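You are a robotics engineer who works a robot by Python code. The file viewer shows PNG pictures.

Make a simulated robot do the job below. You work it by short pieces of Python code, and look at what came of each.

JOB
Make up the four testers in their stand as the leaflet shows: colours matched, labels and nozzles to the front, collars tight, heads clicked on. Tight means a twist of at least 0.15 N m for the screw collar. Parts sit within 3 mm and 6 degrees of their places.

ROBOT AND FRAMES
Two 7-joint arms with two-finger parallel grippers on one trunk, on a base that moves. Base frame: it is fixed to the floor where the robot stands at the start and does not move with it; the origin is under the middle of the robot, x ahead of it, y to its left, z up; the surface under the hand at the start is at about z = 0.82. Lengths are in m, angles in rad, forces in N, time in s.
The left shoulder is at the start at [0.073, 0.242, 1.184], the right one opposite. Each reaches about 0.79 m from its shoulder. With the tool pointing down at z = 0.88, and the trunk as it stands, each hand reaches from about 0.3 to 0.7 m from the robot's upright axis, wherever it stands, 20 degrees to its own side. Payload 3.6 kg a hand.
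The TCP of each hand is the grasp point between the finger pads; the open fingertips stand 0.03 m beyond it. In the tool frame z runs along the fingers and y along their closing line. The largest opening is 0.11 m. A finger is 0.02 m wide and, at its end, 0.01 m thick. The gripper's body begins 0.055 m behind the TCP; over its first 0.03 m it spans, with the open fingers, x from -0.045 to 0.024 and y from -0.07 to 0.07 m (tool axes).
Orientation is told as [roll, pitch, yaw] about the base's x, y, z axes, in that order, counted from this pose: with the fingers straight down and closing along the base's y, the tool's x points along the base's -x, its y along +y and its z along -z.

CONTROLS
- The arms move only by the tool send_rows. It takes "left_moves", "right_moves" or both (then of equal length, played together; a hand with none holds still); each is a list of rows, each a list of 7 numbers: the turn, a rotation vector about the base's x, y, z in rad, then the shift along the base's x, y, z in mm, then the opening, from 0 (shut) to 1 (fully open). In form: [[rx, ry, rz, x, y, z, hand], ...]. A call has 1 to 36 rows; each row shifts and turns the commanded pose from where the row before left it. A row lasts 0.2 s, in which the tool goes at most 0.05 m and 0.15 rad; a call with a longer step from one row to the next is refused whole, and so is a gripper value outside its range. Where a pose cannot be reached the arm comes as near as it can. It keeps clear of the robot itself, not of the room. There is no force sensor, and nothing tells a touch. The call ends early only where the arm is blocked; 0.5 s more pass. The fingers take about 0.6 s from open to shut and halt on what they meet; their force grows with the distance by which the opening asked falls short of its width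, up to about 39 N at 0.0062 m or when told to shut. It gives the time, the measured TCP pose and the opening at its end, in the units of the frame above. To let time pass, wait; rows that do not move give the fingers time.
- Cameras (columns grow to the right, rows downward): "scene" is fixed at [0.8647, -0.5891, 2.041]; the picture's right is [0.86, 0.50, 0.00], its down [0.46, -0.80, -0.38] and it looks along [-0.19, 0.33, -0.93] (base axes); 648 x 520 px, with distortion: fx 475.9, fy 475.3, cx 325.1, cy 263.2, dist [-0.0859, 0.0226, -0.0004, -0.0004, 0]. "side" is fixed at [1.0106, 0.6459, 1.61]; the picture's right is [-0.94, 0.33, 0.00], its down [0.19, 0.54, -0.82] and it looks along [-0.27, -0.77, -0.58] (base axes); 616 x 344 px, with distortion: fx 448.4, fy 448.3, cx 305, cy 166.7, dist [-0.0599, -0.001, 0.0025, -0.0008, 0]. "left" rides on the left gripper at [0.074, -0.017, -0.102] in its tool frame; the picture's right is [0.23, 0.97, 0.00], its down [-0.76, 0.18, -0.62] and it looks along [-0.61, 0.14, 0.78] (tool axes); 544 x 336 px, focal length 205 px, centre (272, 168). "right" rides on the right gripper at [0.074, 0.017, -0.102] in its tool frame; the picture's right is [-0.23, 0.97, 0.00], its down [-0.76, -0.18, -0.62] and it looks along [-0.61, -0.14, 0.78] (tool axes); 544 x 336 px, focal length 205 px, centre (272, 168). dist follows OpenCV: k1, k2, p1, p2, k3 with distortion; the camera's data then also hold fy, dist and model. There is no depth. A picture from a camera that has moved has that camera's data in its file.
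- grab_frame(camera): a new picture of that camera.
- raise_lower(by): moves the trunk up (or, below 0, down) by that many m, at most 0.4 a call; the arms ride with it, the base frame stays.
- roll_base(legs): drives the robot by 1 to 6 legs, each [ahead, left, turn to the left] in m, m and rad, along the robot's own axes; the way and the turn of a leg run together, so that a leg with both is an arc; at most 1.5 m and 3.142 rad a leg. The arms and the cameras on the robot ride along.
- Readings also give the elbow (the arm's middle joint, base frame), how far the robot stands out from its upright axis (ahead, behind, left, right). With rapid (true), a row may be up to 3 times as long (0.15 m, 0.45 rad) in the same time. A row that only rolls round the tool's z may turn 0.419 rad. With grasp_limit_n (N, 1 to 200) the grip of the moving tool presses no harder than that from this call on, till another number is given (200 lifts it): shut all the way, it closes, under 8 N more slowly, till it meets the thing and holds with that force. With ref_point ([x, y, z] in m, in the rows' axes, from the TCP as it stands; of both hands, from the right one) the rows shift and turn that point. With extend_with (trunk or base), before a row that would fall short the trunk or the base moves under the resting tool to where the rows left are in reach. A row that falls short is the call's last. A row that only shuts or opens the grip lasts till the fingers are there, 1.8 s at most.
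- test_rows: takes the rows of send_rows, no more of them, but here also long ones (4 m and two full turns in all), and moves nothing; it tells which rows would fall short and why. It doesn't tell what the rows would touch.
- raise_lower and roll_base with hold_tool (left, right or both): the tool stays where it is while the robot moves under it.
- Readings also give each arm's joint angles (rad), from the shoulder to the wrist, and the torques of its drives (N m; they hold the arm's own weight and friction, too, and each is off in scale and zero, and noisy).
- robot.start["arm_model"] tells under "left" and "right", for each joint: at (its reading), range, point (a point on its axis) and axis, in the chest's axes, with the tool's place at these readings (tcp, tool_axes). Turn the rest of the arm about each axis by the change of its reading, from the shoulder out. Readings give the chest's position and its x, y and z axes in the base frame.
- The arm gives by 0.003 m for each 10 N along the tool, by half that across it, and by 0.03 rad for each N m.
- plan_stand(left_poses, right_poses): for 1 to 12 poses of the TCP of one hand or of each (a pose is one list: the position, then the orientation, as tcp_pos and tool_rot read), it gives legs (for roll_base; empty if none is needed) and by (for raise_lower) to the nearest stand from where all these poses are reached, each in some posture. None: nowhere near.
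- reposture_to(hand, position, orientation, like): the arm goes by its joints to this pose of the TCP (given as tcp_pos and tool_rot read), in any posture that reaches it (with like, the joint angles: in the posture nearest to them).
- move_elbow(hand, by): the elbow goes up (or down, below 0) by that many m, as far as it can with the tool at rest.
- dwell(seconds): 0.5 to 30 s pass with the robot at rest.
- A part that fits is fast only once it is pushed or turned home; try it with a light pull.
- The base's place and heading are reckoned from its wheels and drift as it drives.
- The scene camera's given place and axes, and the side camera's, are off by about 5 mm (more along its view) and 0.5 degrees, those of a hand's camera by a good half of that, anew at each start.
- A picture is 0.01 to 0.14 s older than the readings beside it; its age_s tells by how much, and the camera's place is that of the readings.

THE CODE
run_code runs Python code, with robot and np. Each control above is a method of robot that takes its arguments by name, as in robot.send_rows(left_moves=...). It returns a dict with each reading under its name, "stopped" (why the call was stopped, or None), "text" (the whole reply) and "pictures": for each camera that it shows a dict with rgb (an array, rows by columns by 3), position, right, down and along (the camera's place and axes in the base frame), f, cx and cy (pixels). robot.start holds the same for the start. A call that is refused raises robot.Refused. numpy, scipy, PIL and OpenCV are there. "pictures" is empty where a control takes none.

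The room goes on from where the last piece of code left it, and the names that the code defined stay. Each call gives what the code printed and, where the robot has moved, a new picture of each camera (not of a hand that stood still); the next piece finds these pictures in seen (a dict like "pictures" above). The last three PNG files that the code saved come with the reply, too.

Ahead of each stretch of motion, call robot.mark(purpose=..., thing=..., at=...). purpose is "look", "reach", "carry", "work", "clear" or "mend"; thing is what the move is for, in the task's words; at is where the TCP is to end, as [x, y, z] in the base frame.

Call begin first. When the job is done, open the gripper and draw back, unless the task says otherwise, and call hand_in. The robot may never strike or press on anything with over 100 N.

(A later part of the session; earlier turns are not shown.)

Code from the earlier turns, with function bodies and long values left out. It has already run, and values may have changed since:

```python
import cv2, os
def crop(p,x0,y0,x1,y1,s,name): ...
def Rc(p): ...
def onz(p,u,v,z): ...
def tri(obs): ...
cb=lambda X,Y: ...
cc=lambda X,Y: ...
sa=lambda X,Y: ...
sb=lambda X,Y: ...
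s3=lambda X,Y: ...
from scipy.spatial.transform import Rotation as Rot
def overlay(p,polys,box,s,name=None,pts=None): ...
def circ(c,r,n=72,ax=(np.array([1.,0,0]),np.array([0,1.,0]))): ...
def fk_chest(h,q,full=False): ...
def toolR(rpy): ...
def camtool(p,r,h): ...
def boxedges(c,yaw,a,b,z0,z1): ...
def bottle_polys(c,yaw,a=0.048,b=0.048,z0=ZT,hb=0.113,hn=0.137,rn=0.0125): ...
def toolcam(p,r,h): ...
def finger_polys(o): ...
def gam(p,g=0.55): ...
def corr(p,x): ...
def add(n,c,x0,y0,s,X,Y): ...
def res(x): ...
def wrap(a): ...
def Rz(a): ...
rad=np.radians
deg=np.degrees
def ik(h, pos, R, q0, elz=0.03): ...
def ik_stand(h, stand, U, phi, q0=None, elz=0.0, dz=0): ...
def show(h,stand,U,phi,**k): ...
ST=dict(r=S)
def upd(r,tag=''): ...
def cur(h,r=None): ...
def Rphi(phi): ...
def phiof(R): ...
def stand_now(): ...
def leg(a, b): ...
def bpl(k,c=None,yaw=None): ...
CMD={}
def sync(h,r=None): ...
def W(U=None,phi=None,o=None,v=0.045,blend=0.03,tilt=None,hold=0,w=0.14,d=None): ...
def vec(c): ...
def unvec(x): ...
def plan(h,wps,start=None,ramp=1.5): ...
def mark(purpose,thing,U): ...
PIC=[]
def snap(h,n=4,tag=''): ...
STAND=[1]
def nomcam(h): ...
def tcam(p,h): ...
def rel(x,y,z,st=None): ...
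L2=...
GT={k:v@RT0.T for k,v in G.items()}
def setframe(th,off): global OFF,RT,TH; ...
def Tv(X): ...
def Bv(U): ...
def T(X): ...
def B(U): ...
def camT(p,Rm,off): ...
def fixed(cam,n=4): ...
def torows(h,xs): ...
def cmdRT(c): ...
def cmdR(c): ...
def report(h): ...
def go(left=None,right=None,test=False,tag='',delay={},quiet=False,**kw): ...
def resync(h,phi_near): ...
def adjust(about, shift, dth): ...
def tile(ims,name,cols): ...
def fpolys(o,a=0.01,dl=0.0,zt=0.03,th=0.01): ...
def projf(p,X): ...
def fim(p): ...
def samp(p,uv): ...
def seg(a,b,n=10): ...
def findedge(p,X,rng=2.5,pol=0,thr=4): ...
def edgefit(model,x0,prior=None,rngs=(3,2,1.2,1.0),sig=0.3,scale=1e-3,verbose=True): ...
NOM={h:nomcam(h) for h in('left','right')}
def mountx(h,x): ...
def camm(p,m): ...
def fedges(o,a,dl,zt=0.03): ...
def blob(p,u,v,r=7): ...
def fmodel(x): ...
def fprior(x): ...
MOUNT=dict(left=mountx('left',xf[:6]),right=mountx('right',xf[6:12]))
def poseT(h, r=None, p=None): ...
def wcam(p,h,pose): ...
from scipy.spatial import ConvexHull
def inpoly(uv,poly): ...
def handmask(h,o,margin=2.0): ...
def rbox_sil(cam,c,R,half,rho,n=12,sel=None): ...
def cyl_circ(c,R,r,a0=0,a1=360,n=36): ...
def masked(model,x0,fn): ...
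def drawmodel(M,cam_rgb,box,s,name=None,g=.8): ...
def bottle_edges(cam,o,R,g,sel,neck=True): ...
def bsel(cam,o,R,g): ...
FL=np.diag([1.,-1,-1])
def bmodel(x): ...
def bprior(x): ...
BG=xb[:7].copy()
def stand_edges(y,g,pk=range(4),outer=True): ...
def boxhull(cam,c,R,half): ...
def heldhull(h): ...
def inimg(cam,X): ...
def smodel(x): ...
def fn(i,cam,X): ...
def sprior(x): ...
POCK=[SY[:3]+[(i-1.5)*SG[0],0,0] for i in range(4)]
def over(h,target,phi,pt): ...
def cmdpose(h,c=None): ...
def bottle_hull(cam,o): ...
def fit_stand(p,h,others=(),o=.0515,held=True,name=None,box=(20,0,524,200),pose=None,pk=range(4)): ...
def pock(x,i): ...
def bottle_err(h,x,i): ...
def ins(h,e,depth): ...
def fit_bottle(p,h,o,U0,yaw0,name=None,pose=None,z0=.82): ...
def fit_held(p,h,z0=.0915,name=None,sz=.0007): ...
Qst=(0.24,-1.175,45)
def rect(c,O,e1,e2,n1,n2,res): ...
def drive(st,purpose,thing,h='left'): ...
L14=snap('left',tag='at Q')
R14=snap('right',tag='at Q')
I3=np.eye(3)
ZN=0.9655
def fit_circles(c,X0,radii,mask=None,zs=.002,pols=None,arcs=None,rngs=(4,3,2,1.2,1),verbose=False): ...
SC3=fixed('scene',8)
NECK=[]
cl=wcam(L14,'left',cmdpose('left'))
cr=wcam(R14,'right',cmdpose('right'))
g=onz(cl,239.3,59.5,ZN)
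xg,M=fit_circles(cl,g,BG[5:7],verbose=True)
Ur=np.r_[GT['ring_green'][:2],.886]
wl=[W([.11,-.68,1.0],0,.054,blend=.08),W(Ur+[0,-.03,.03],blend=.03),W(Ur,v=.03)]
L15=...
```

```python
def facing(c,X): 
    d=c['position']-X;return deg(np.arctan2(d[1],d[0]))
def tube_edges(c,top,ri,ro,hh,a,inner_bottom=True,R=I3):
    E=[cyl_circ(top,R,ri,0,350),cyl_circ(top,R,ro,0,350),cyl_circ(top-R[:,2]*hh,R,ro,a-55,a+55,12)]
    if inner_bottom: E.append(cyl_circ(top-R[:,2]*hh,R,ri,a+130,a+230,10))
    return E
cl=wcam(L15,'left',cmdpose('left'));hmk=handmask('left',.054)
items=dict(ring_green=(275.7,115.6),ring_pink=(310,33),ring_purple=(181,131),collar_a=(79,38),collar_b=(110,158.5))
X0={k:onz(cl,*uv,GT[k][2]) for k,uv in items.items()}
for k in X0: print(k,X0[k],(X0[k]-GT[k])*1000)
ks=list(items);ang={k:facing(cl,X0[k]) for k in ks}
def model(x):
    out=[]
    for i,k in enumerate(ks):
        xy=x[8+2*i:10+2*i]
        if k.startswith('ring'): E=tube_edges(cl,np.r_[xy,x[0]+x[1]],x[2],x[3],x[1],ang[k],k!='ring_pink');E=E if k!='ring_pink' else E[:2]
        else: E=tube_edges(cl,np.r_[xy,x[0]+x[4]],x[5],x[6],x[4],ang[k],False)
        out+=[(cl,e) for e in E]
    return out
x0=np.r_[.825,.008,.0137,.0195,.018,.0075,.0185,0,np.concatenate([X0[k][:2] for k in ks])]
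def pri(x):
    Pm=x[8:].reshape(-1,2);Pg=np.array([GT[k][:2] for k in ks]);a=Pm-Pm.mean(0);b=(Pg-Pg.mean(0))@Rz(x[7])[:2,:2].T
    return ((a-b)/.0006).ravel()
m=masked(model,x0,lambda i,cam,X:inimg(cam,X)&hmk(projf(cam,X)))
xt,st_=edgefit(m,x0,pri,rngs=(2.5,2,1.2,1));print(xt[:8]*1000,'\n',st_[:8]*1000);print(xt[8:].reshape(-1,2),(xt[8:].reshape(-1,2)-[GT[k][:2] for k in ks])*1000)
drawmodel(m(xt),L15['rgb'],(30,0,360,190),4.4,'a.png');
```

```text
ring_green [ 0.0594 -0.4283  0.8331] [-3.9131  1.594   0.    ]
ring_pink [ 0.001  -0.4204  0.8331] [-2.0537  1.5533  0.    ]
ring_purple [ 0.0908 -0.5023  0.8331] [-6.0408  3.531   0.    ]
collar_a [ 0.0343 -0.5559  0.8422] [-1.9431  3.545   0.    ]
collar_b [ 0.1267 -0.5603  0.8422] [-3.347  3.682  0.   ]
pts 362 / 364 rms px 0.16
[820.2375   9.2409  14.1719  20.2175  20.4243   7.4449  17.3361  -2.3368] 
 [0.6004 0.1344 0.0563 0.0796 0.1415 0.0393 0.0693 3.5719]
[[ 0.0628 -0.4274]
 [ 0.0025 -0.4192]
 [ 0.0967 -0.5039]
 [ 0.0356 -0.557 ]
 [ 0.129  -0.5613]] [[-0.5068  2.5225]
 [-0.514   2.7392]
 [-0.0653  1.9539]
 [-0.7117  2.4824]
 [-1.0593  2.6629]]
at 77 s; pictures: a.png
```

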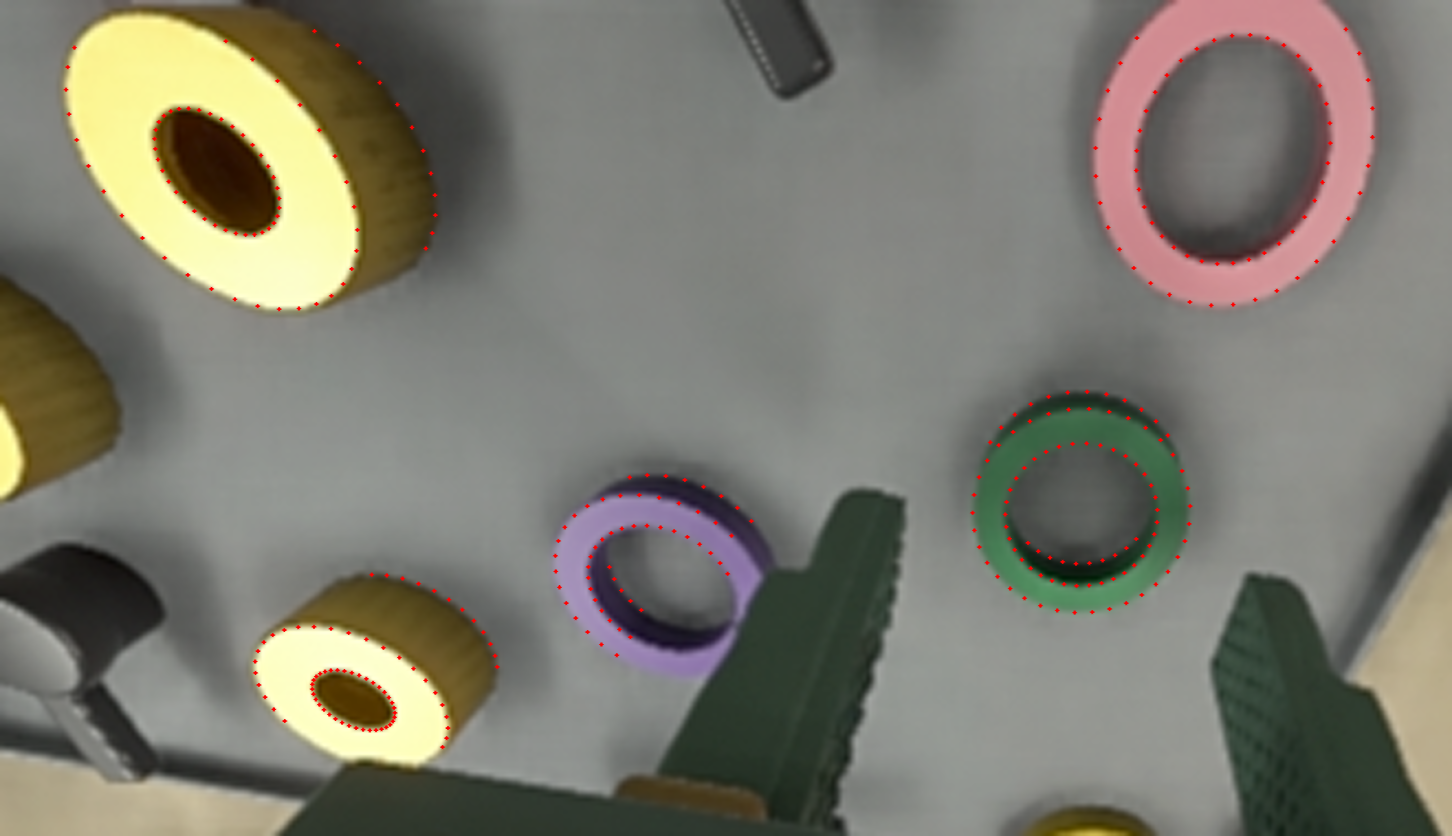

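```python
RG=dict(ri=.01405,ro=.0200,h=.009)
Ug=np.array([.0621,-.4276,.8542])
mark('reach','green ring',Ug)
go(left=[W(Ug,v=.02,blend=-1),W(o=0)],tag='grip green ring',grasp_limit_n=20)
L16=snap('left',tag='grip green ring');crop(gam(L16,.7),200,70,360,200,8,'a.png')
```

```text
left t=79.2 T [ 0.0597 -0.4253  0.8541] phi 0.23 tilt [0.23 0.17] open 0.0388 q [1.71, 1.302, -2.136, 1.018, 2.253, -1.279, -0.803] tau [5.67, -0.67, 5.55, -2.88, -0.15, 0.16, -0.13] elbowT [-0.018 -0.677  1.17 ]
   meas-cmd mm [-2.4  2.3 -0.1] rot deg [ 0.17 -0.23  0.23]
at 79 s; pictures: scene, left, side, a.png
```

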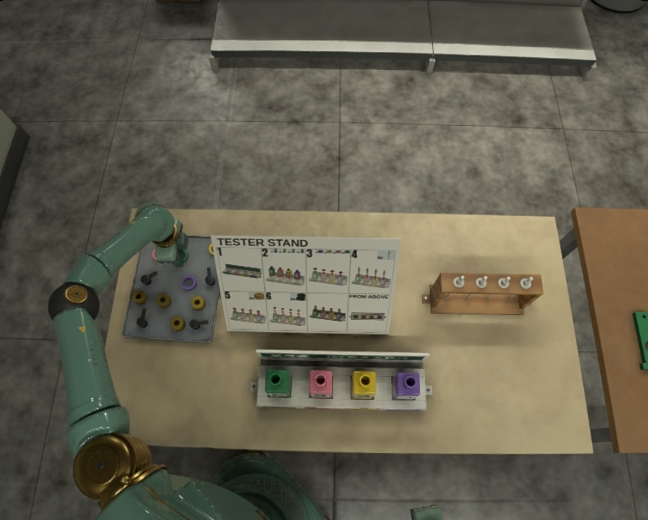

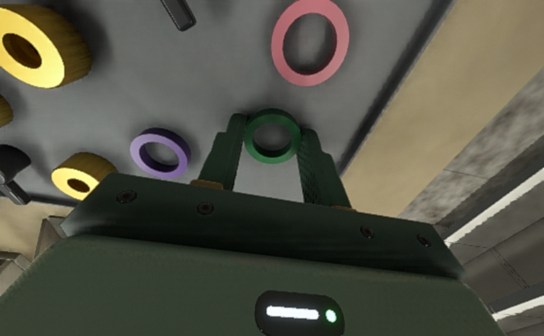

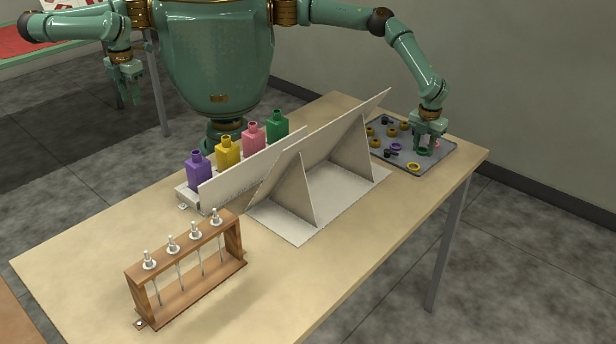

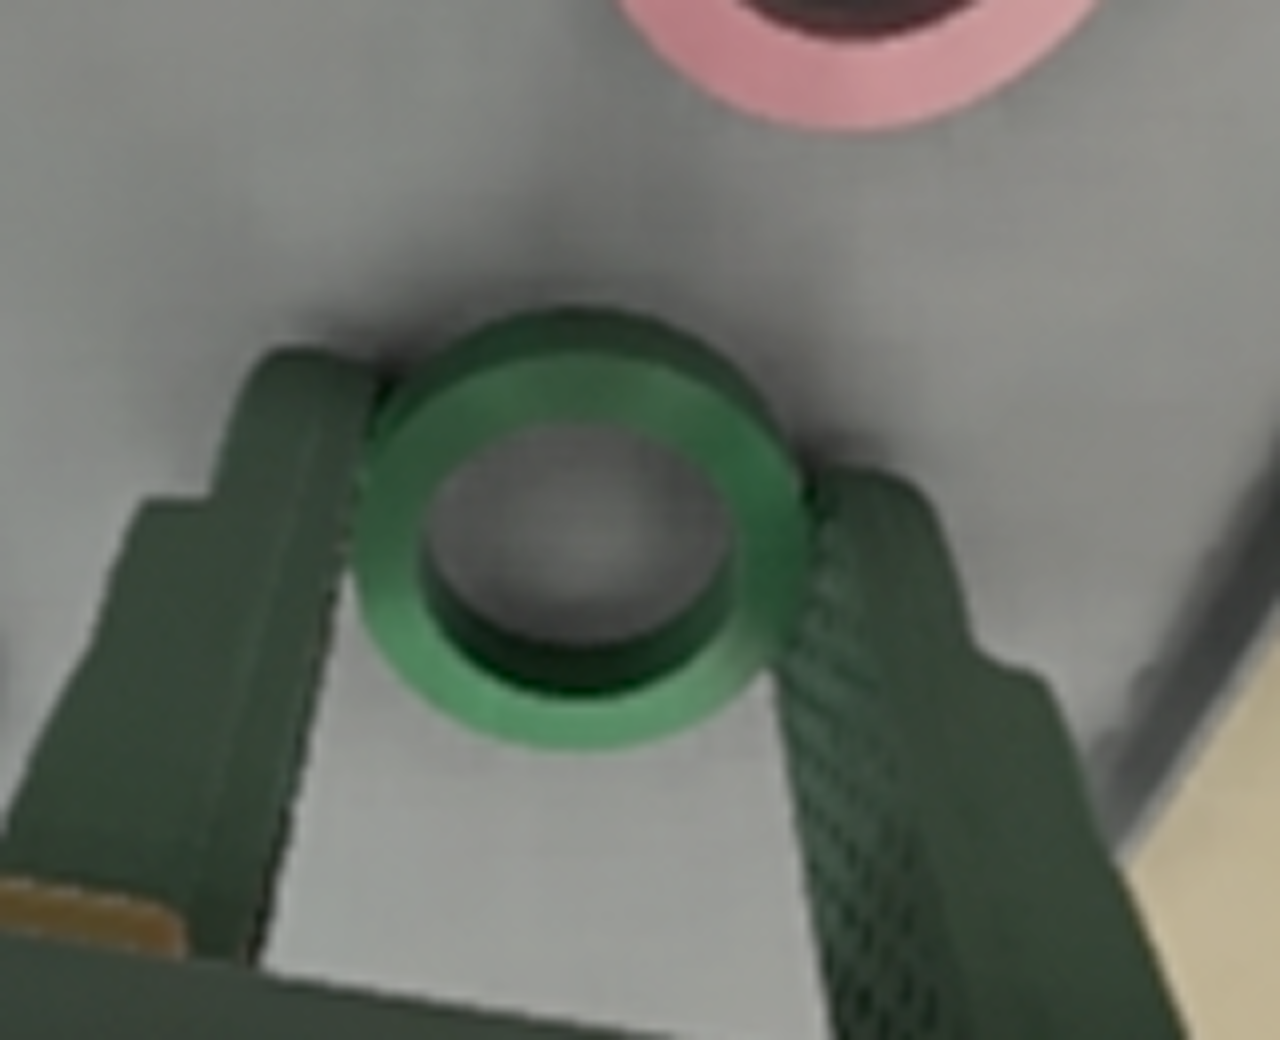

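```python
def fit_ring_held(p,h='left',z0=.023,o=.039,verbose=True):
    c=tcam(p,h);hm_=handmask(h,o+.0025,margin=1.0);x0=np.array([0,0,z0,0,0.])
    Rf=lambda x:Rot.from_rotvec([x[3],x[4],0]).as_matrix()@FL
    model=lambda x:[(c,e) for e in tube_edges(c,x[:3],RG['ri'],RG['ro'],RG['h'],10 if h=='left' else -10,True,Rf(x))]
    m=masked(model,x0,lambda i,cam,X:hm_(projf(cam,X)))
    x,s=edgefit(m,x0,lambda x:np.r_[(x[2]-z0)/.002,x[3:5]/.02],rngs=(2.5,2,1.2,1),verbose=verbose)
    print('ring top in tool mm',np.round(x[:3]*1000,2),'tilt deg',np.round(deg(x[3:]),2),'sd',np.round(s*1000,2));return x,m(x)
xr,M=fit_ring_held(L16)
def carry_to(U,phi=None,z=1.035,start=None):
    s=CMD['left']['U'] if start is None else start
    return [W([s[0],s[1],.90],blend=.025),W([min(s[0],.11),-.66,.995],blend=.08),W([.27,U[1],z],phi,blend=.05),W([U[0],U[1],z],blend=.02),W(U,v=.02)]
NK=[n.copy() for n in NECK];NK[0]=NECK[0]+[-.0003,.0003,.0004]
Uh=over('left',NK[0]+[0,0,.012],0,xr[:3]+[0,0,RG['h']]);print(Uh)
wl=carry_to(Uh)
if go(left=wl,test=True):
    mark('carry','green ring',Uh-[0,0,.038]);go(left=wl,tag='hover neck0')
    L17=snap('left',tag='ring over neck0');crop(gam(L17,.7),200,50,360,180,8,'a.png')
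```

```text
pts 81 / 88 rms px 0.18
ring top in tool mm [-1.61  0.15 22.14] tilt deg [-0.01  0.8 ] sd [0.15 0.06 0.3  6.4  5.69]
[ 0.3586 -0.7734  1.009 ]
17 rows; left hand would fall short: row 11, 12 (row 11: joint 4 at its end (1 is at the shoulder); short by 0.011 m and 0.0 rad; another posture of the arm reaches the last pose; with extend_with the robot looks for a place from which the rows are in reach)
at 79 s; pictures: scene, side
```

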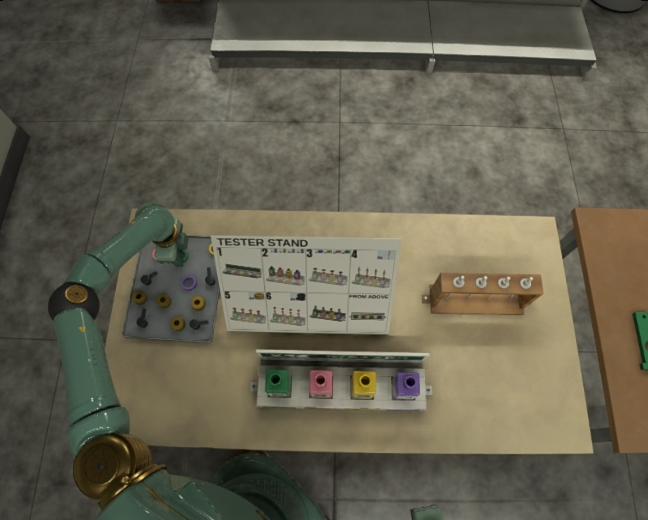

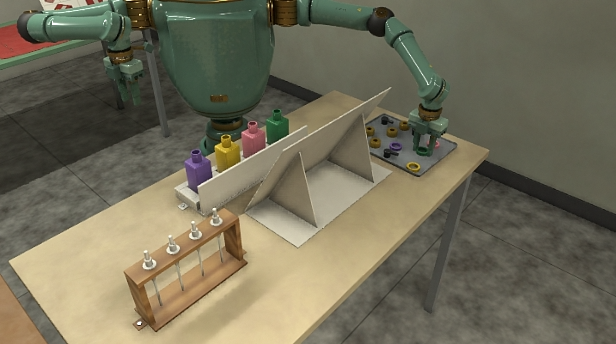

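```python
def carry_to(U,phi=None,z=1.035,start=None):
    s=CMD['left']['U'] if start is None else start
    return [W([s[0],s[1],.90],blend=.025),W([min(s[0]+.03,.11),-.63,1.0],blend=.07),W([.28,-.69,z],phi,blend=.05),W([U[0],U[1],z],blend=.02),W(U,v=.02)]
wl=carry_to(Uh)
if go(left=wl,test=True):
    mark('carry','green ring',Uh-[0,0,.038]);go(left=wl,tag='hover neck0')
    L17=snap('left',tag='ring over neck0');crop(gam(L17,.7),200,50,360,180,8,'a.png')
```

```text
16 rows; every row is in reach
left t=82.8 T [ 0.3594 -0.7691  1.009 ] phi 0.34 tilt [0.17 0.17] open 0.0388 q [1.95, 0.925, -1.775, 2.281, 2.204, -1.766, 1.091] tau [6.68, -2.91, 6.98, -0.96, -0.15, 0.19, -0.1] elbowT [ 0.099 -0.649  1.228]
   meas-cmd mm [ 0.8  4.3 -0. ] rot deg [ 0.17 -0.17  0.34]
at 83 s; pictures: scene, left, side, a.png
```

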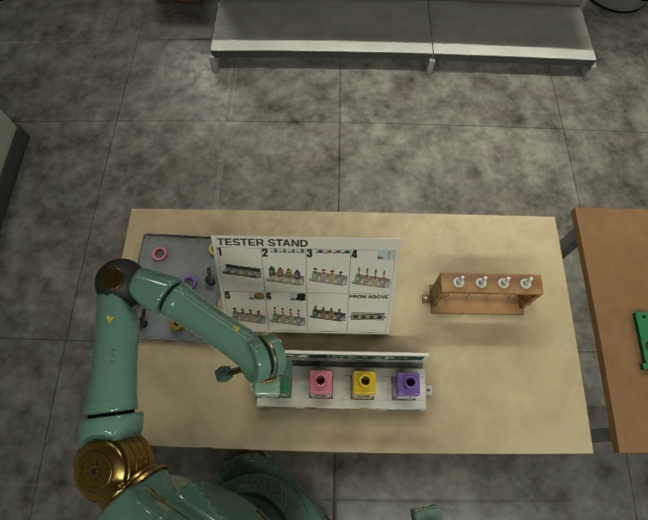

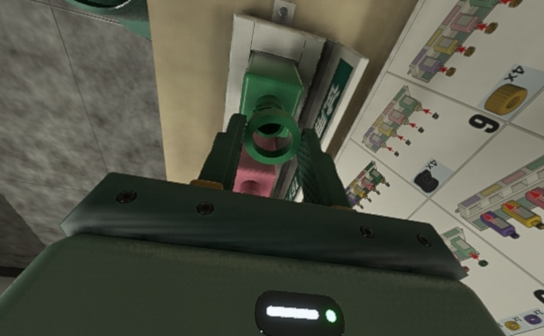

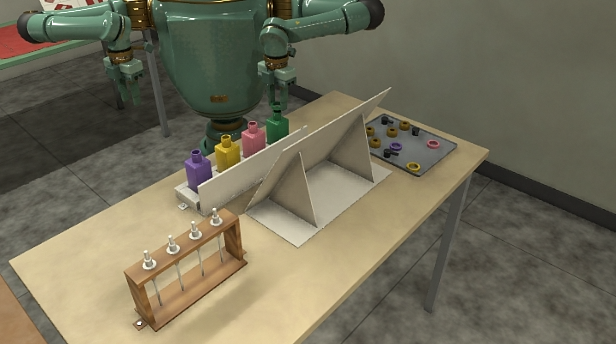

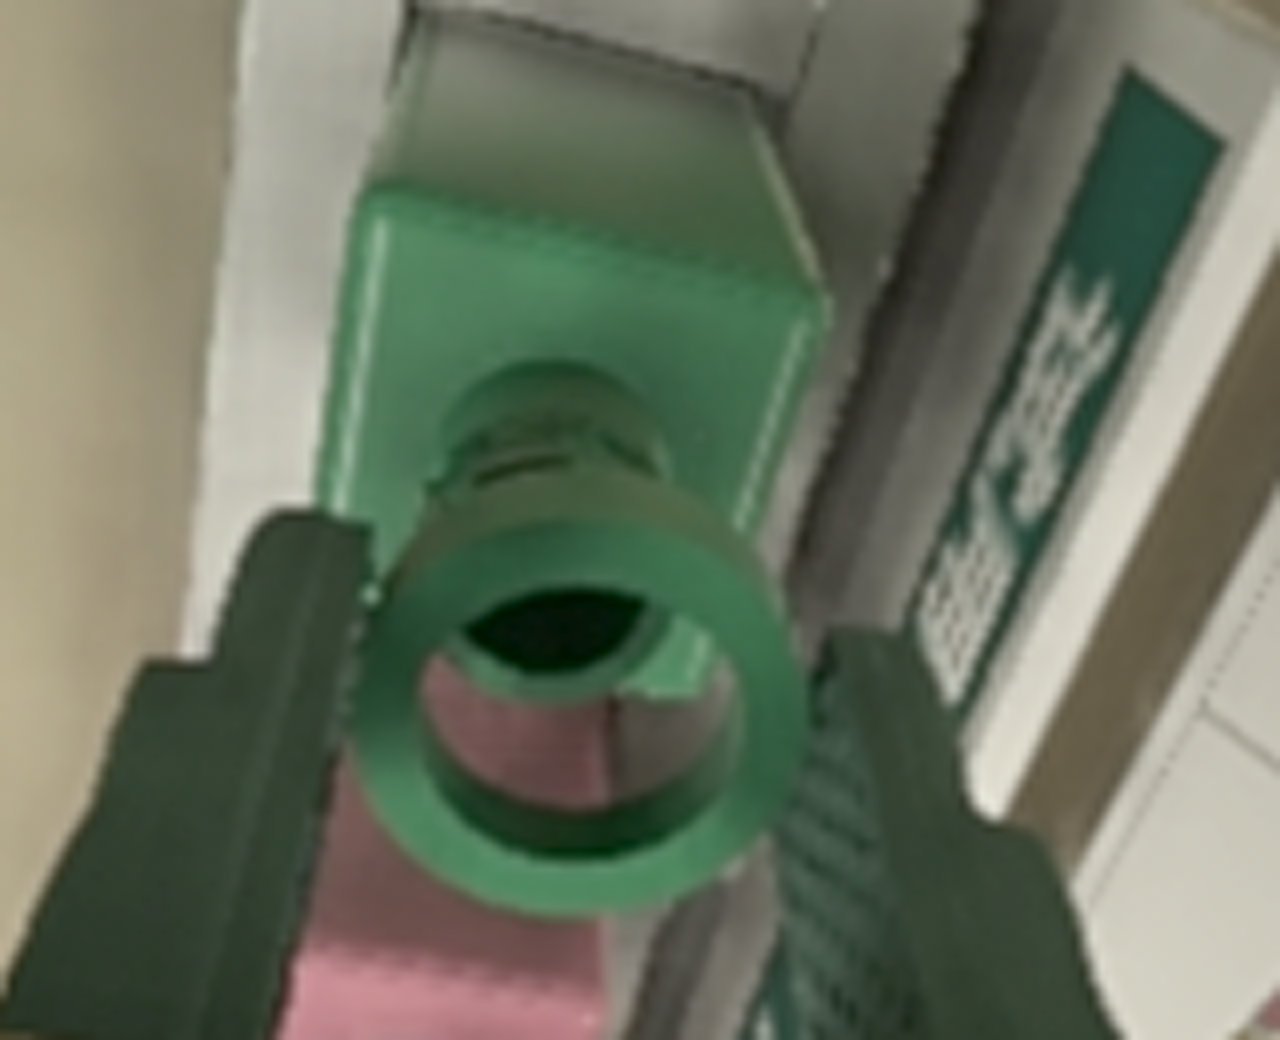

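```python
def ringmask(xr,h='left',mg=1.3):
    c=camm(L2,MOUNT[h]);R=Rot.from_rotvec([xr[3],xr[4],0]).as_matrix()@FL;top=xr[:3];bot=top-R[:,2]*RG['h']
    uv=projf(c,np.vstack([cyl_circ(top,R,RG['ro']),cyl_circ(bot,R,RG['ro'])]));outer=uv[ConvexHull(uv).vertices]
    it=projf(c,cyl_circ(top,R,RG['ri']));ib=projf(c,cyl_circ(bot,R,RG['ri']))
    return lambda uv:(inpoly(uv,outer)<-mg)|((inpoly(uv,it)>mg)&(inpoly(uv,ib)>mg))
def fit_neck(p,h,X0,mask,pose=None,zs=.001,body=True,top=True,base=True):
    c=wcam(p,h,pose or cmdpose(h));x0=np.r_[X0,0.];a=facing(c,np.array(X0));H=BG[4]
    sel=bsel(c,x0[:3]-[0,0,H],I3,BG)
    def model(x):
        o=x[:3]-[0,0,H];E=[]
        if top: E+=[cyl_circ(x[:3],I3,BG[5],0,355,72),cyl_circ(x[:3],I3,BG[6],0,355,72)]
        if base: E+=[cyl_circ(o+[0,0,BG[2]],I3,BG[6],a-65,a+65,15)]
        if body: E+=rbox_sil(c,o+[0,0,BG[2]/2],Rz(x[3]),[BG[0]/2,BG[1]/2,BG[2]/2],BG[3],sel=sel)
        return [(c,e) for e in E]
    uvn=projf(c,np.vstack([cyl_circ(x0[:3],I3,.0135),cyl_circ(x0[:3]-[0,0,.027],I3,.0135)]));nh=uvn[ConvexHull(uvn).vertices]
    def fn(i,cam,X):
        uv=projf(cam,X);k=mask(uv)&inimg(cam,X)
        if len(X)==12: k&=(X[:,2]>.90)&(inpoly(uv,nh)<-2)
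        return k
    x=x0
    for rngs in((4,3,2),(2,1.2,1)):
        m=masked(model,x,fn)
        x,s=edgefit(m,x,lambda x:np.r_[(x[2]-X0[2])/zs,x[3]/.02],rngs=rngs,verbose=len(rngs)==3 and rngs[0]==2)
    print('neck',x[:3],'yaw %.2f'%deg(x[3]),'sd',np.round(s[:3]*1000,2));return x,m(x)
def ring_check(p,i,guess=None):
    xr,M1=fit_ring_held(p);hm_=handmask('left',.039);rm=ringmask(xr)
    X0=NK[i]-(T(cur('left')[0])-CMD['left']['U'])*[.6,.6,0] if guess is None else guess
    xn,M2=fit_neck(p,'left',X0,lambda uv:hm_(uv)&rm(uv))
    t,R=cmdpose('left');rb=t+R@(xr[:3]+[0,0,RG['h']]);e=rb-xn[:3];print('ring bottom - neck top mm',np.round(e*1000,2))
    drawmodel(M1+M2,p['rgb'],(210,55,335,175),8,'a.png',g=.7);return e,xr,xn
e,xr,xn=ring_check(L17,0)
```

```text
pts 74 / 88 rms px 0.22
ring top in tool mm [-1.22  0.09 20.83] tilt deg [0.8  1.59] sd [0.17 0.06 0.32 7.04 5.83]
pts 98 / 101 rms px 0.20
neck [ 0.359  -0.7768  0.9636] yaw 0.59 sd [0.13 0.05 0.26]
ring bottom - neck top mm [ 0.88  3.47 15.57]
at 83 s; pictures: a.png
```

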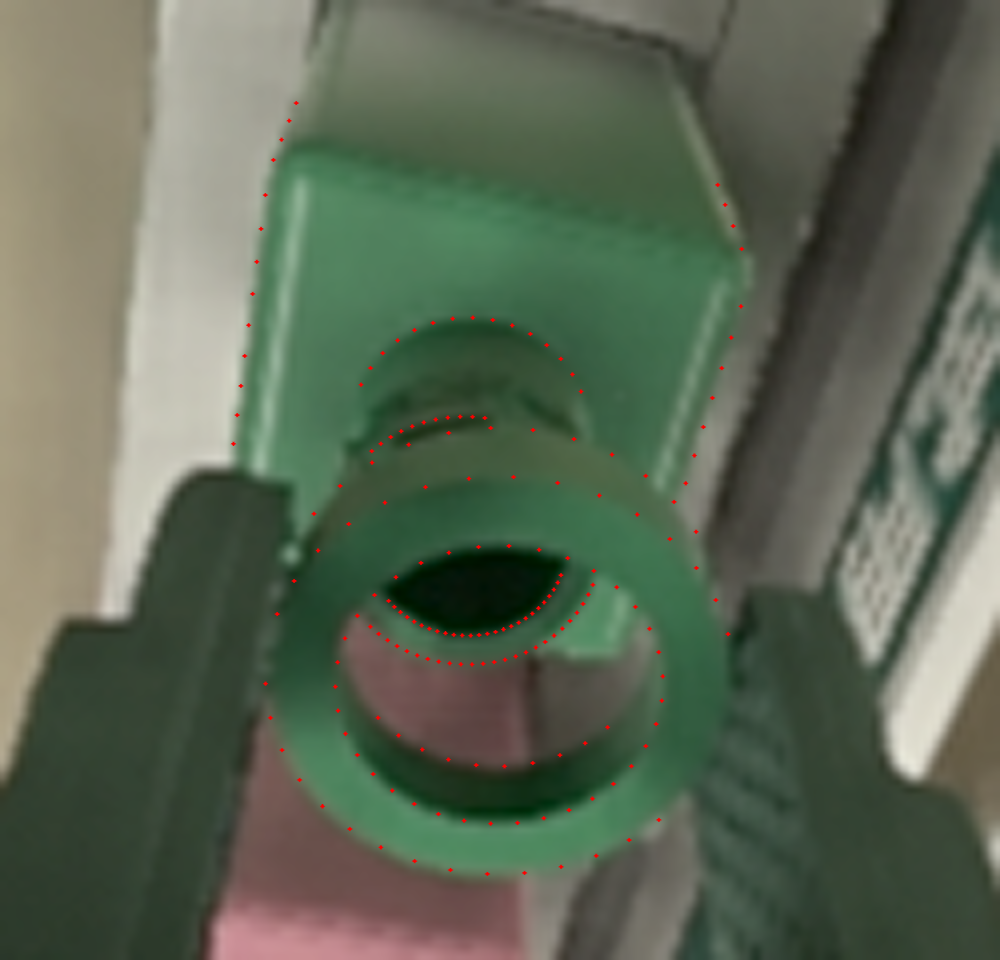

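```python
def fk_read(h,r):
    p,R=fk_chest(h,r[h+'_joint angles']);C=np.array(r['chest axes']).T
    return C@p+np.array(r['chest position']),C@R
for e in PIC:
    h=e['h'];r=e['r'];p=e['p']
    if e['stand']<3: continue
    t,R=cur(h,r);R2=Rc(p).T@NOM[h][1];t2=p['position']-R2@NOM[h][0];t3,R3=fk_read(h,r)
    print(h[0],e['tag'].ljust(18),'cam-tcp',np.round((t2-t)*1000,1),'fk-tcp',np.round((t3-t)*1000,1),'fk-cam',np.round((t3-t2)*1000,1),'z-cmd',np.round((np.array([t[2],t2[2],t3[2]])-e['cmd']['U'][2])*1000,1),'chest',r['chest position'],r['robot x, y, heading'])
```

```text
r at P               cam-tcp [ 1.3 -1.  -0.1] fk-tcp [ 2.3  0.  -1.4] fk-cam [ 1.   1.  -1.3] z-cmd [ 0.  -0.1 -1.4] chest [1.0682, -0.6768, 1.1858] [1.1159, -0.6989, 2.716]
l at P               cam-tcp [-1.4  0.8 -1. ] fk-tcp [ 1.7  1.3 -1.1] fk-cam [ 3.1  0.5 -0.1] z-cmd [ 0.  -1.  -1.1] chest [1.0682, -0.6768, 1.1858] [1.1159, -0.6989, 2.716]
r hover p4           cam-tcp [ 1.1  0.8 -1. ] fk-tcp [ 2.2  0.3 -0.3] fk-cam [ 1.2 -0.5  0.7] z-cmd [-0.1 -1.1 -0.5] chest [1.0671, -0.6776, 1.1875] [1.1159, -0.699, 2.716]
l hover p1           cam-tcp [ 1.7 -1.3  1.3] fk-tcp [ 1.4 -0.2  2.1] fk-cam [-0.3  1.1  0.8] z-cmd [-1.4 -0.1  0.7] chest [1.0671, -0.6776, 1.1875] [1.1159, -0.699, 2.716]
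r in p4              cam-tcp [ 0.3 -2.7 -0.2] fk-tcp [-0.9 -2.2 -0. ] fk-cam [-1.2  0.5  0.2] z-cmd [7.2 7.  7.2] chest [1.0679, -0.6799, 1.1872] [1.1158, -0.699, 2.716]
l in p1              cam-tcp [-0.2 -1.6 -0.7] fk-tcp [ 0.3 -1.  -0.5] fk-cam [0.5 0.6 0.2] z-cmd [6.6 5.9 6.1] chest [1.0679, -0.6799, 1.1872] [1.1158, -0.699, 2.716]
r hover pink         cam-tcp [ 0.9 -0.9 -0.2] fk-tcp [ 0.9 -1.   2.2] fk-cam [ 0.  -0.1  2.5] z-cmd [-3.3 -3.5 -1.1] chest [1.0669, -0.6783, 1.1882] [1.1159, -0.6991, 2.716]
l hover yellow       cam-tcp [1.1 0.2 1.4] fk-tcp [1.3 0.5 2.2] fk-cam [0.2 0.2 0.8] z-cmd [-1.3  0.1  0.9] chest [1.0669, -0.6783, 1.1882] [1.1159, -0.6991, 2.716]
r grip pink          cam-tcp [ 1.5 -1.1 -0.2] fk-tcp [1.5 0.3 1.4] fk-cam [-0.1  1.4  1.6] z-cmd [-2.  -2.2 -0.6] chest [1.0667, -0.6782, 1.1882] [1.1158, -0.699, 2.716]
l grip yellow        cam-tcp [1.  0.  1.3] fk-tcp [-0.  -0.4  3.2] fk-cam [-1.  -0.4  1.9] z-cmd [-1.7 -0.4  1.5] chest [1.0667, -0.6782, 1.1882] [1.1158, -0.699, 2.716]
l hover p3           cam-tcp [ 0.3 -2.7 -1.2] fk-tcp [ 0.7 -0.4 -0.7] fk-cam [0.4 2.3 0.5] z-cmd [1.8 0.6 1.1] chest [1.0673, -0.6769, 1.1885] [1.1159, -0.699, 2.716]
r pink wait          cam-tcp [ 0.9 -1.  -0.4] fk-tcp [0.4 0.2 0.9] fk-cam [-0.5  1.2  1.3] z-cmd [-0.3 -0.7  0.6] chest [1.0673, -0.6769, 1.1885] [1.1159, -0.699, 2.716]
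l in p3              cam-tcp [ 0.7 -1.3 -0.4] fk-tcp [ 0.5 -1.  -0.8] fk-cam [-0.2  0.3 -0.4] z-cmd [ 0.8  0.4 -0. ] chest [1.0674, -0.6772, 1.1885] [1.1158, -0.6991, 2.716]
r hover p2           cam-tcp [-0.2 -0.2 -2.1] fk-tcp [ 0.5 -0.4 -0.8] fk-cam [ 0.8 -0.2  1.3] z-cmd [-1.8 -3.9 -2.6] chest [1.067, -0.6785, 1.1871] [1.1158, -0.6991, 2.716]
r in p2              cam-tcp [ 0.4 -1.2 -1.3] fk-tcp [ 0.7 -0.8 -0.6] fk-cam [0.3 0.4 0.7] z-cmd [ 0.2 -1.1 -0.4] chest [1.0671, -0.6786, 1.1871] [1.1159, -0.6991, 2.716]
r park               cam-tcp [ 0.9 -0.5 -1.1] fk-tcp [ 0.2 -2.  -0.6] fk-cam [-0.7 -1.5  0.5] z-cmd [ 0.4 -0.7 -0.2] chest [1.0663, -0.6794, 1.1887] [1.1158, -0.6991, 2.716]
l at Q               cam-tcp [-0.5 -0.8 -0.7] fk-tcp [-0.8 -1.   1.9] fk-cam [-0.3 -0.3  2.5] z-cmd [-1.5 -2.2  0.4] chest [0.7813, -0.8474, 1.1889] [0.7674, -0.9006, 1.326]
r at Q               cam-tcp [ 0.6 -0.4 -1.5] fk-tcp [-0.1 -1.4 -1. ] fk-cam [-0.7 -1.   0.5] z-cmd [ 0.5 -1.  -0.5] chest [0.7813, -0.8474, 1.1889] [0.7674, -0.9006, 1.326]
l hover green ring   cam-tcp [ 0.1  1.7 -0. ] fk-tcp [-0.2  0.8  0.2] fk-cam [-0.3 -0.9  0.2] z-cmd [1.1 1.1 1.3] chest [0.7811, -0.8471, 1.1886] [0.7676, -0.9006, 1.326]
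l grip green ring    cam-tcp [ 1.  -1.1  0.4] fk-tcp [ 1.7 -0.8  0.7] fk-cam [0.7 0.3 0.3] z-cmd [-0.1  0.3  0.6] chest [0.7811, -0.847, 1.1886] [0.7676, -0.9006, 1.326]
l ring over neck0    cam-tcp [-0.2 -0.8  0. ] fk-tcp [ 0.5 -0.5  1.6] fk-cam [0.7 0.3 1.6] z-cmd [-0.  -0.   1.5] chest [0.7822, -0.8465, 1.1875] [0.7676, -0.9007, 1.326]
at 83 s; pictures: none, as the robot has not moved
```

```python
RG=dict(ri=.01413,ro=.02015,h=.0092)
def fit_ring_held(p,h='left',z0=.0228,o=.039,verbose=True,sz=.0003,stilt=.01):
    c=tcam(p,h);hm_=handmask(h,o+.0025,margin=1.0);x0=np.array([0,0,z0,0,0.])
    Rf=lambda x:Rot.from_rotvec([x[3],x[4],0]).as_matrix()@FL
    model=lambda x:[(c,e) for e in tube_edges(c,x[:3],RG['ri'],RG['ro'],RG['h'],10 if h=='left' else -10,True,Rf(x))]
    m=masked(model,x0,lambda i,cam,X:hm_(projf(cam,X)))
    x,s=edgefit(m,x0,lambda x:np.r_[(x[2]-z0)/sz,x[3]/.004,x[4]/stilt],rngs=(3.5,2.5,2,1.2,1),verbose=verbose)
    print('ring top in tool mm',np.round(x[:3]*1000,2),'tilt deg',np.round(deg(x[3:]),2),'sd',np.round(s*1000,2));return x,m(x)
def dev(h,p=None):
    """actual minus commanded TCP (table frame), mean of the three readings"""
    r=ST['r'];t,R=cur(h,r);ts=[t,fk_read(h,r)[0]-[0,0,.0005]]
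    if p is not None: R2=Rc(p).T@NOM[h][1];ts.append(p['position']-R2@NOM[h][0])
    return T(np.mean(ts,0))-CMD[h]['U']
ZNT=.9648
def ring_check(p,i,guess=None,z0=.0228):
    xr,M1=fit_ring_held(p,z0=z0);hm_=handmask('left',.039);rm=ringmask(xr);dv=dev('left',p);print('dev',np.round(dv*1000,1))
    X0=np.r_[NK[i][:2],ZNT]-dv*[.8,.8,1] if guess is None else np.r_[guess[:2],ZNT-dv[2]]
    xn,M2=fit_neck(p,'left',X0,lambda uv:hm_(uv)&rm(uv),zs=.00025)
    t,R=cmdpose('left');rb=t+R@(xr[:3]+[0,0,RG['h']]);e=rb-xn[:3];print('ring bottom - neck top mm',np.round(e*1000,2))
    drawmodel(M1+M2,p['rgb'],(210,55,335,175),7,'a.png',g=.7);return e,xr,xn
e,xr,xn=ring_check(L17,0)
go(left=[W(d=[-e[0],-e[1],-e[2]+.003],v=.008)],tag='ring near')
L18=snap('left',tag='ring near neck0');e,xr,xn=ring_check(L18,0,xn)
```

```text
pts 73 / 87 rms px 0.24
ring top in tool mm [-2.23  0.26 22.59] tilt deg [0.13 0.79] sd [0.12 0.06 0.22 3.57 4.72]
dev [0.7 3.9 0.3]
pts 97 / 100 rms px 0.22
neck [ 0.3587 -0.7768  0.9641] yaw 0.49 sd [0.1  0.05 0.18]
ring bottom - neck top mm [ 2.13  3.65 13.13]
left t=83.7 T [ 0.3563 -0.7763  0.9986] phi 0.34 tilt [0.23 0.17] open 0.0388 q [1.922, 0.925, -1.785, 2.307, 2.161, -1.745, 1.11] tau [6.37, -2.54, 7.11, -0.6, -0.17, 0.19, -0.12] elbowT [ 0.097 -0.647  1.22 ]
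   meas-cmd mm [-0.2  0.8 -0.3] rot deg [ 0.17 -0.23  0.34]
pts 77 / 87 rms px 0.24
ring top in tool mm [-2.4  0.3 22.8] tilt deg [0.16 0.82] sd [0.12 0.05 0.21 3.58 4.96]
dev [-0.2  0.6 -0.4]
pts 75 / 102 rms px 0.25
neck [ 0.3598 -0.7743  0.965 ] yaw 0.91 sd [0.12 0.05 0.19]
ring bottom - neck top mm [-0.94 -2.47  1.96]
at 84 s; pictures: scene, left, side, a.png
```

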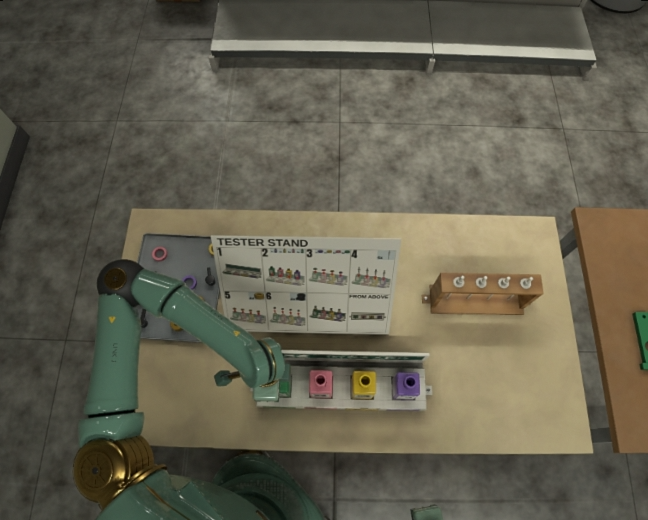

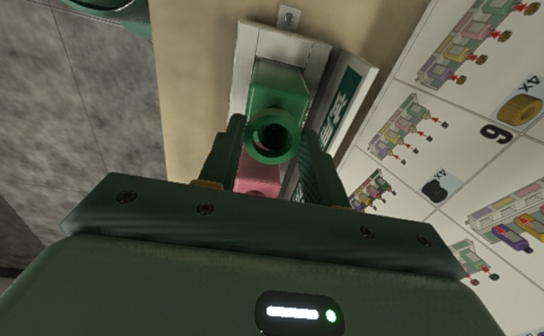

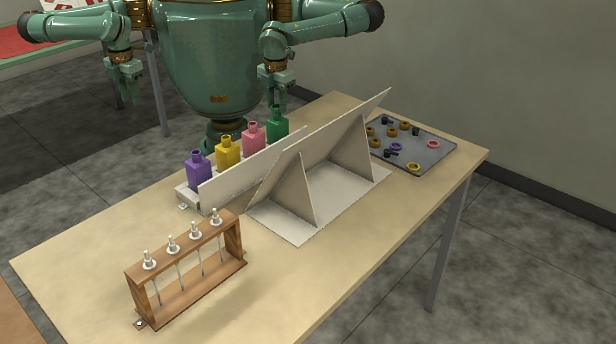

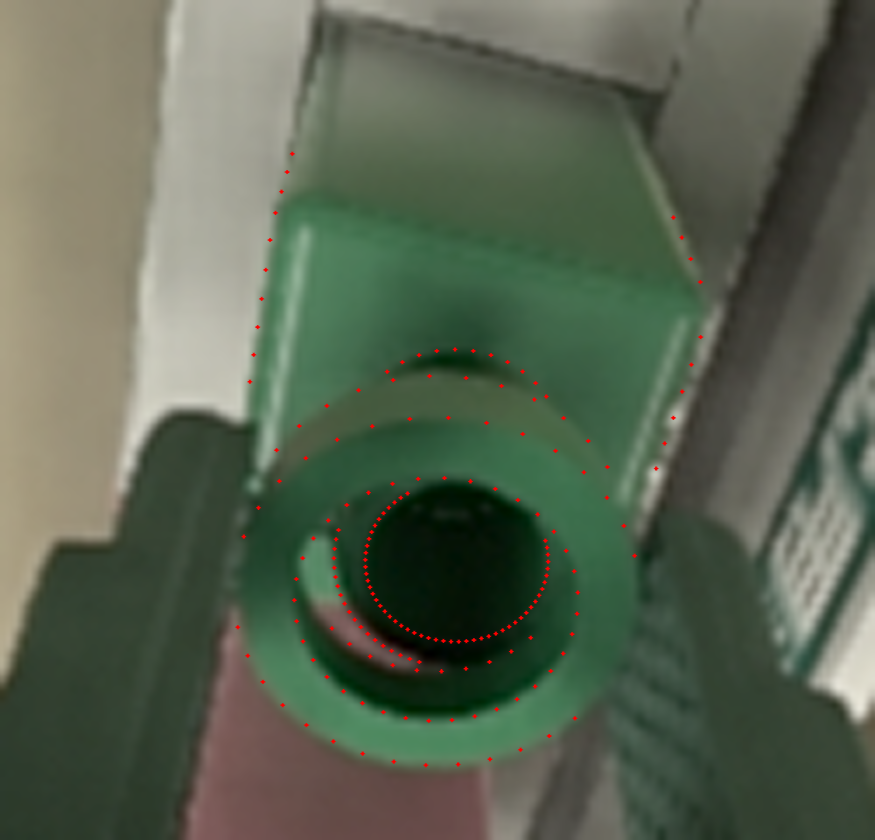

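```python
go(left=[W(d=[.0008,.0024,0],v=.004,hold=1),W(d=[0,0,-.0065],v=.003)],tag='ring start')
L19=snap('left',tag='ring start neck0');e,xr,xn=ring_check(L19,0,xn)
```

```text
left t=85.4 T [ 0.3571 -0.7725  0.9948] phi 0.29 tilt [0.34 0.46] open 0.0388 q [1.906, 0.927, -1.787, 2.3, 2.138, -1.738, 1.1] tau [5.07, -2.09, 4.75, -0.32, -0.18, 0.21, -0.14] elbowT [ 0.096 -0.646  1.217]
   meas-cmd mm [-0.2  2.1  2.4] rot deg [ 0.46 -0.34  0.29]
pts 69 / 87 rms px 0.25
ring top in tool mm [-1.96  0.33 22.47] tilt deg [-0.   -1.52] sd [0.12 0.06 0.21 3.66 5.58]
dev [-0.4  1.7  1.5]
pts 81 / 101 rms px 0.18
neck [ 0.3597 -0.7744  0.9634] yaw 0.95 sd [0.1  0.05 0.19]
ring bottom - neck top mm [-0.45  0.11 -2.66]
at 85 s; pictures: scene, left, side, a.png
```

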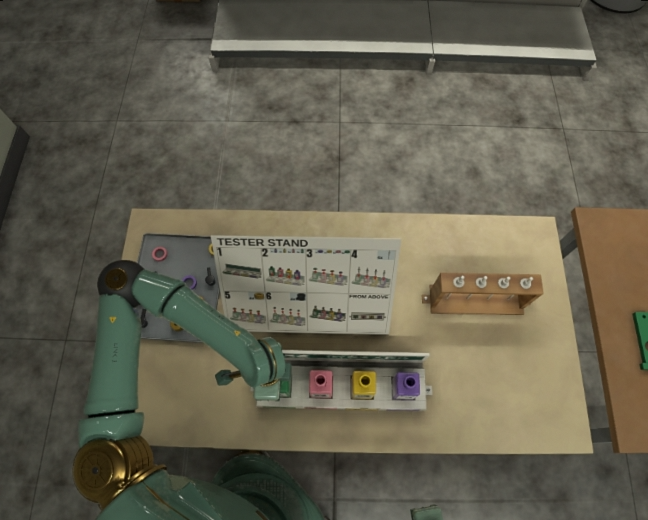

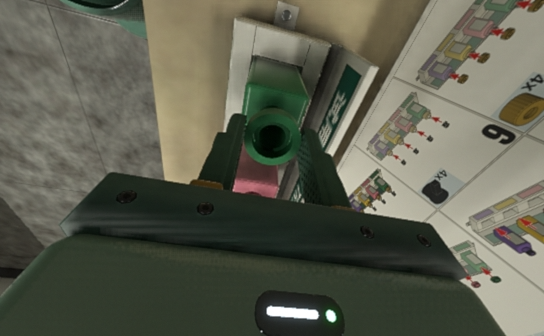

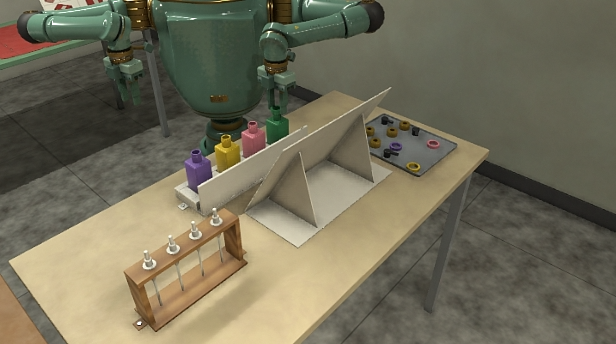

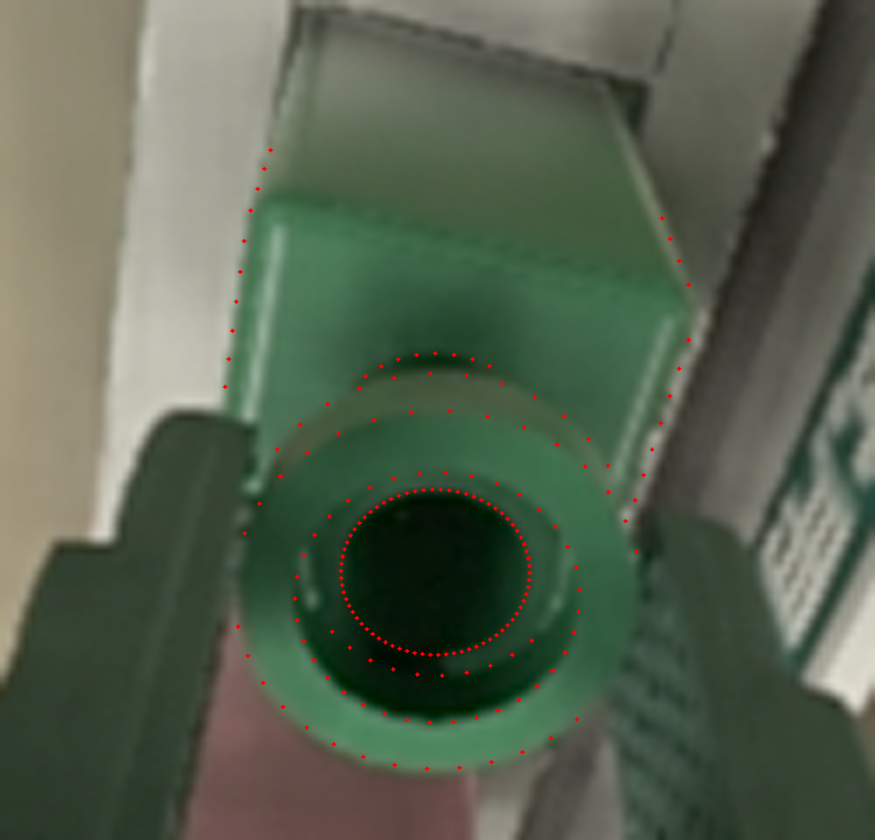

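```python
for p in(L16,L17,L18,L19):
    x,M=fit_ring_held(p,sz=.002,stilt=.1)
tile([cv2.resize(gam(p,.55)['rgb'][95:175,230:315],None,fx=8,fy=8,interpolation=cv2.INTER_CUBIC) for p in(L18,L19)],'a.png',2)
```

```text
pts 80 / 87 rms px 0.18
ring top in tool mm [-2.23  0.31 23.17] tilt deg [-0.01  0.57] sd [0.15 0.06 0.3  3.46 5.85]
pts 74 / 87 rms px 0.24
ring top in tool mm [-1.88  0.19 21.89] tilt deg [0.13 1.49] sd [0.18 0.07 0.34 3.55 6.2 ]
pts 52 / 87 rms px 0.27
ring top in tool mm [ 2.   -0.59 18.4 ] tilt deg [-0.04 -4.54] sd [0.2  0.07 0.36 3.75 9.91]
pts 68 / 87 rms px 0.23
ring top in tool mm [-2.02  0.33 22.63] tilt deg [ 0.06 -2.29] sd [0.17 0.06 0.33 3.68 7.96]
at 85 s; pictures: a.png
```

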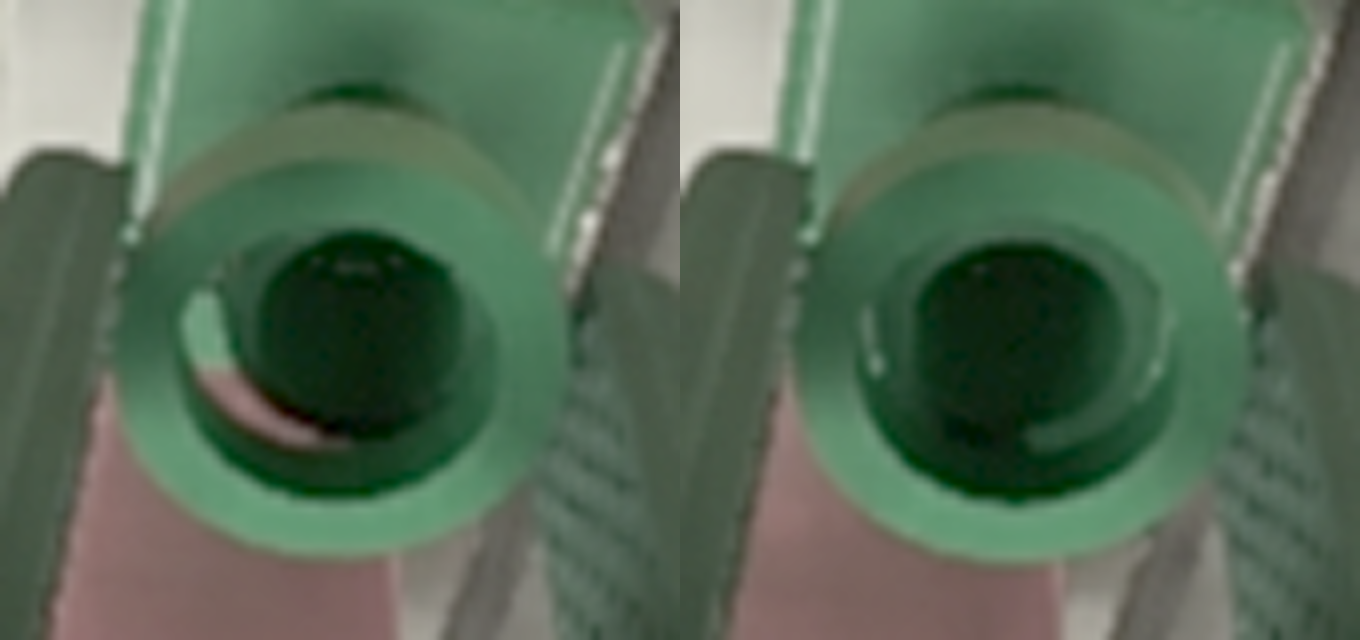

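```python
mark('mend','green ring',CMD['left']['U']+[.0017,0,-.003])
go(left=[W(d=[.0008,0,.0025],v=.004,blend=0),W(d=[.0009,0,0],v=.003,hold=1),W(d=[0,0,-.0075],v=.003)],tag='ring start2')
L20=snap('left',tag='ring start2 neck0');ZNT=.9638;e,xr,xn=ring_check(L20,0,xn,z0=.0218)
```

```text
left t=87.0 T [ 0.3585 -0.7746  0.9859] phi 0.17 tilt [0.23 0.17] open 0.0388 q [1.888, 0.918, -1.792, 2.297, 2.117, -1.73, 1.103] tau [6.38, -1.75, 7.01, -0.18, -0.19, 0.3, -0.1] elbowT [ 0.104 -0.647  1.214]
   meas-cmd mm [-0.5 -0.  -1.5] rot deg [ 0.17 -0.23  0.17]
pts 60 / 86 rms px 0.32
ring top in tool mm [-2.33  0.74 21.84] tilt deg [ 0.08 -0.54] sd [0.14 0.07 0.23 3.77 5.98]
dev [-0.5 -0.2 -0.7]
pts 69 / 70 rms px 0.20
neck [ 0.3606 -0.7737  0.9648] yaw 0.36 sd [0.11 0.05 0.2 ]
ring bottom - neck top mm [ 0.7  -0.17 -8.38]
at 87 s; pictures: scene, left, side, a.png
```

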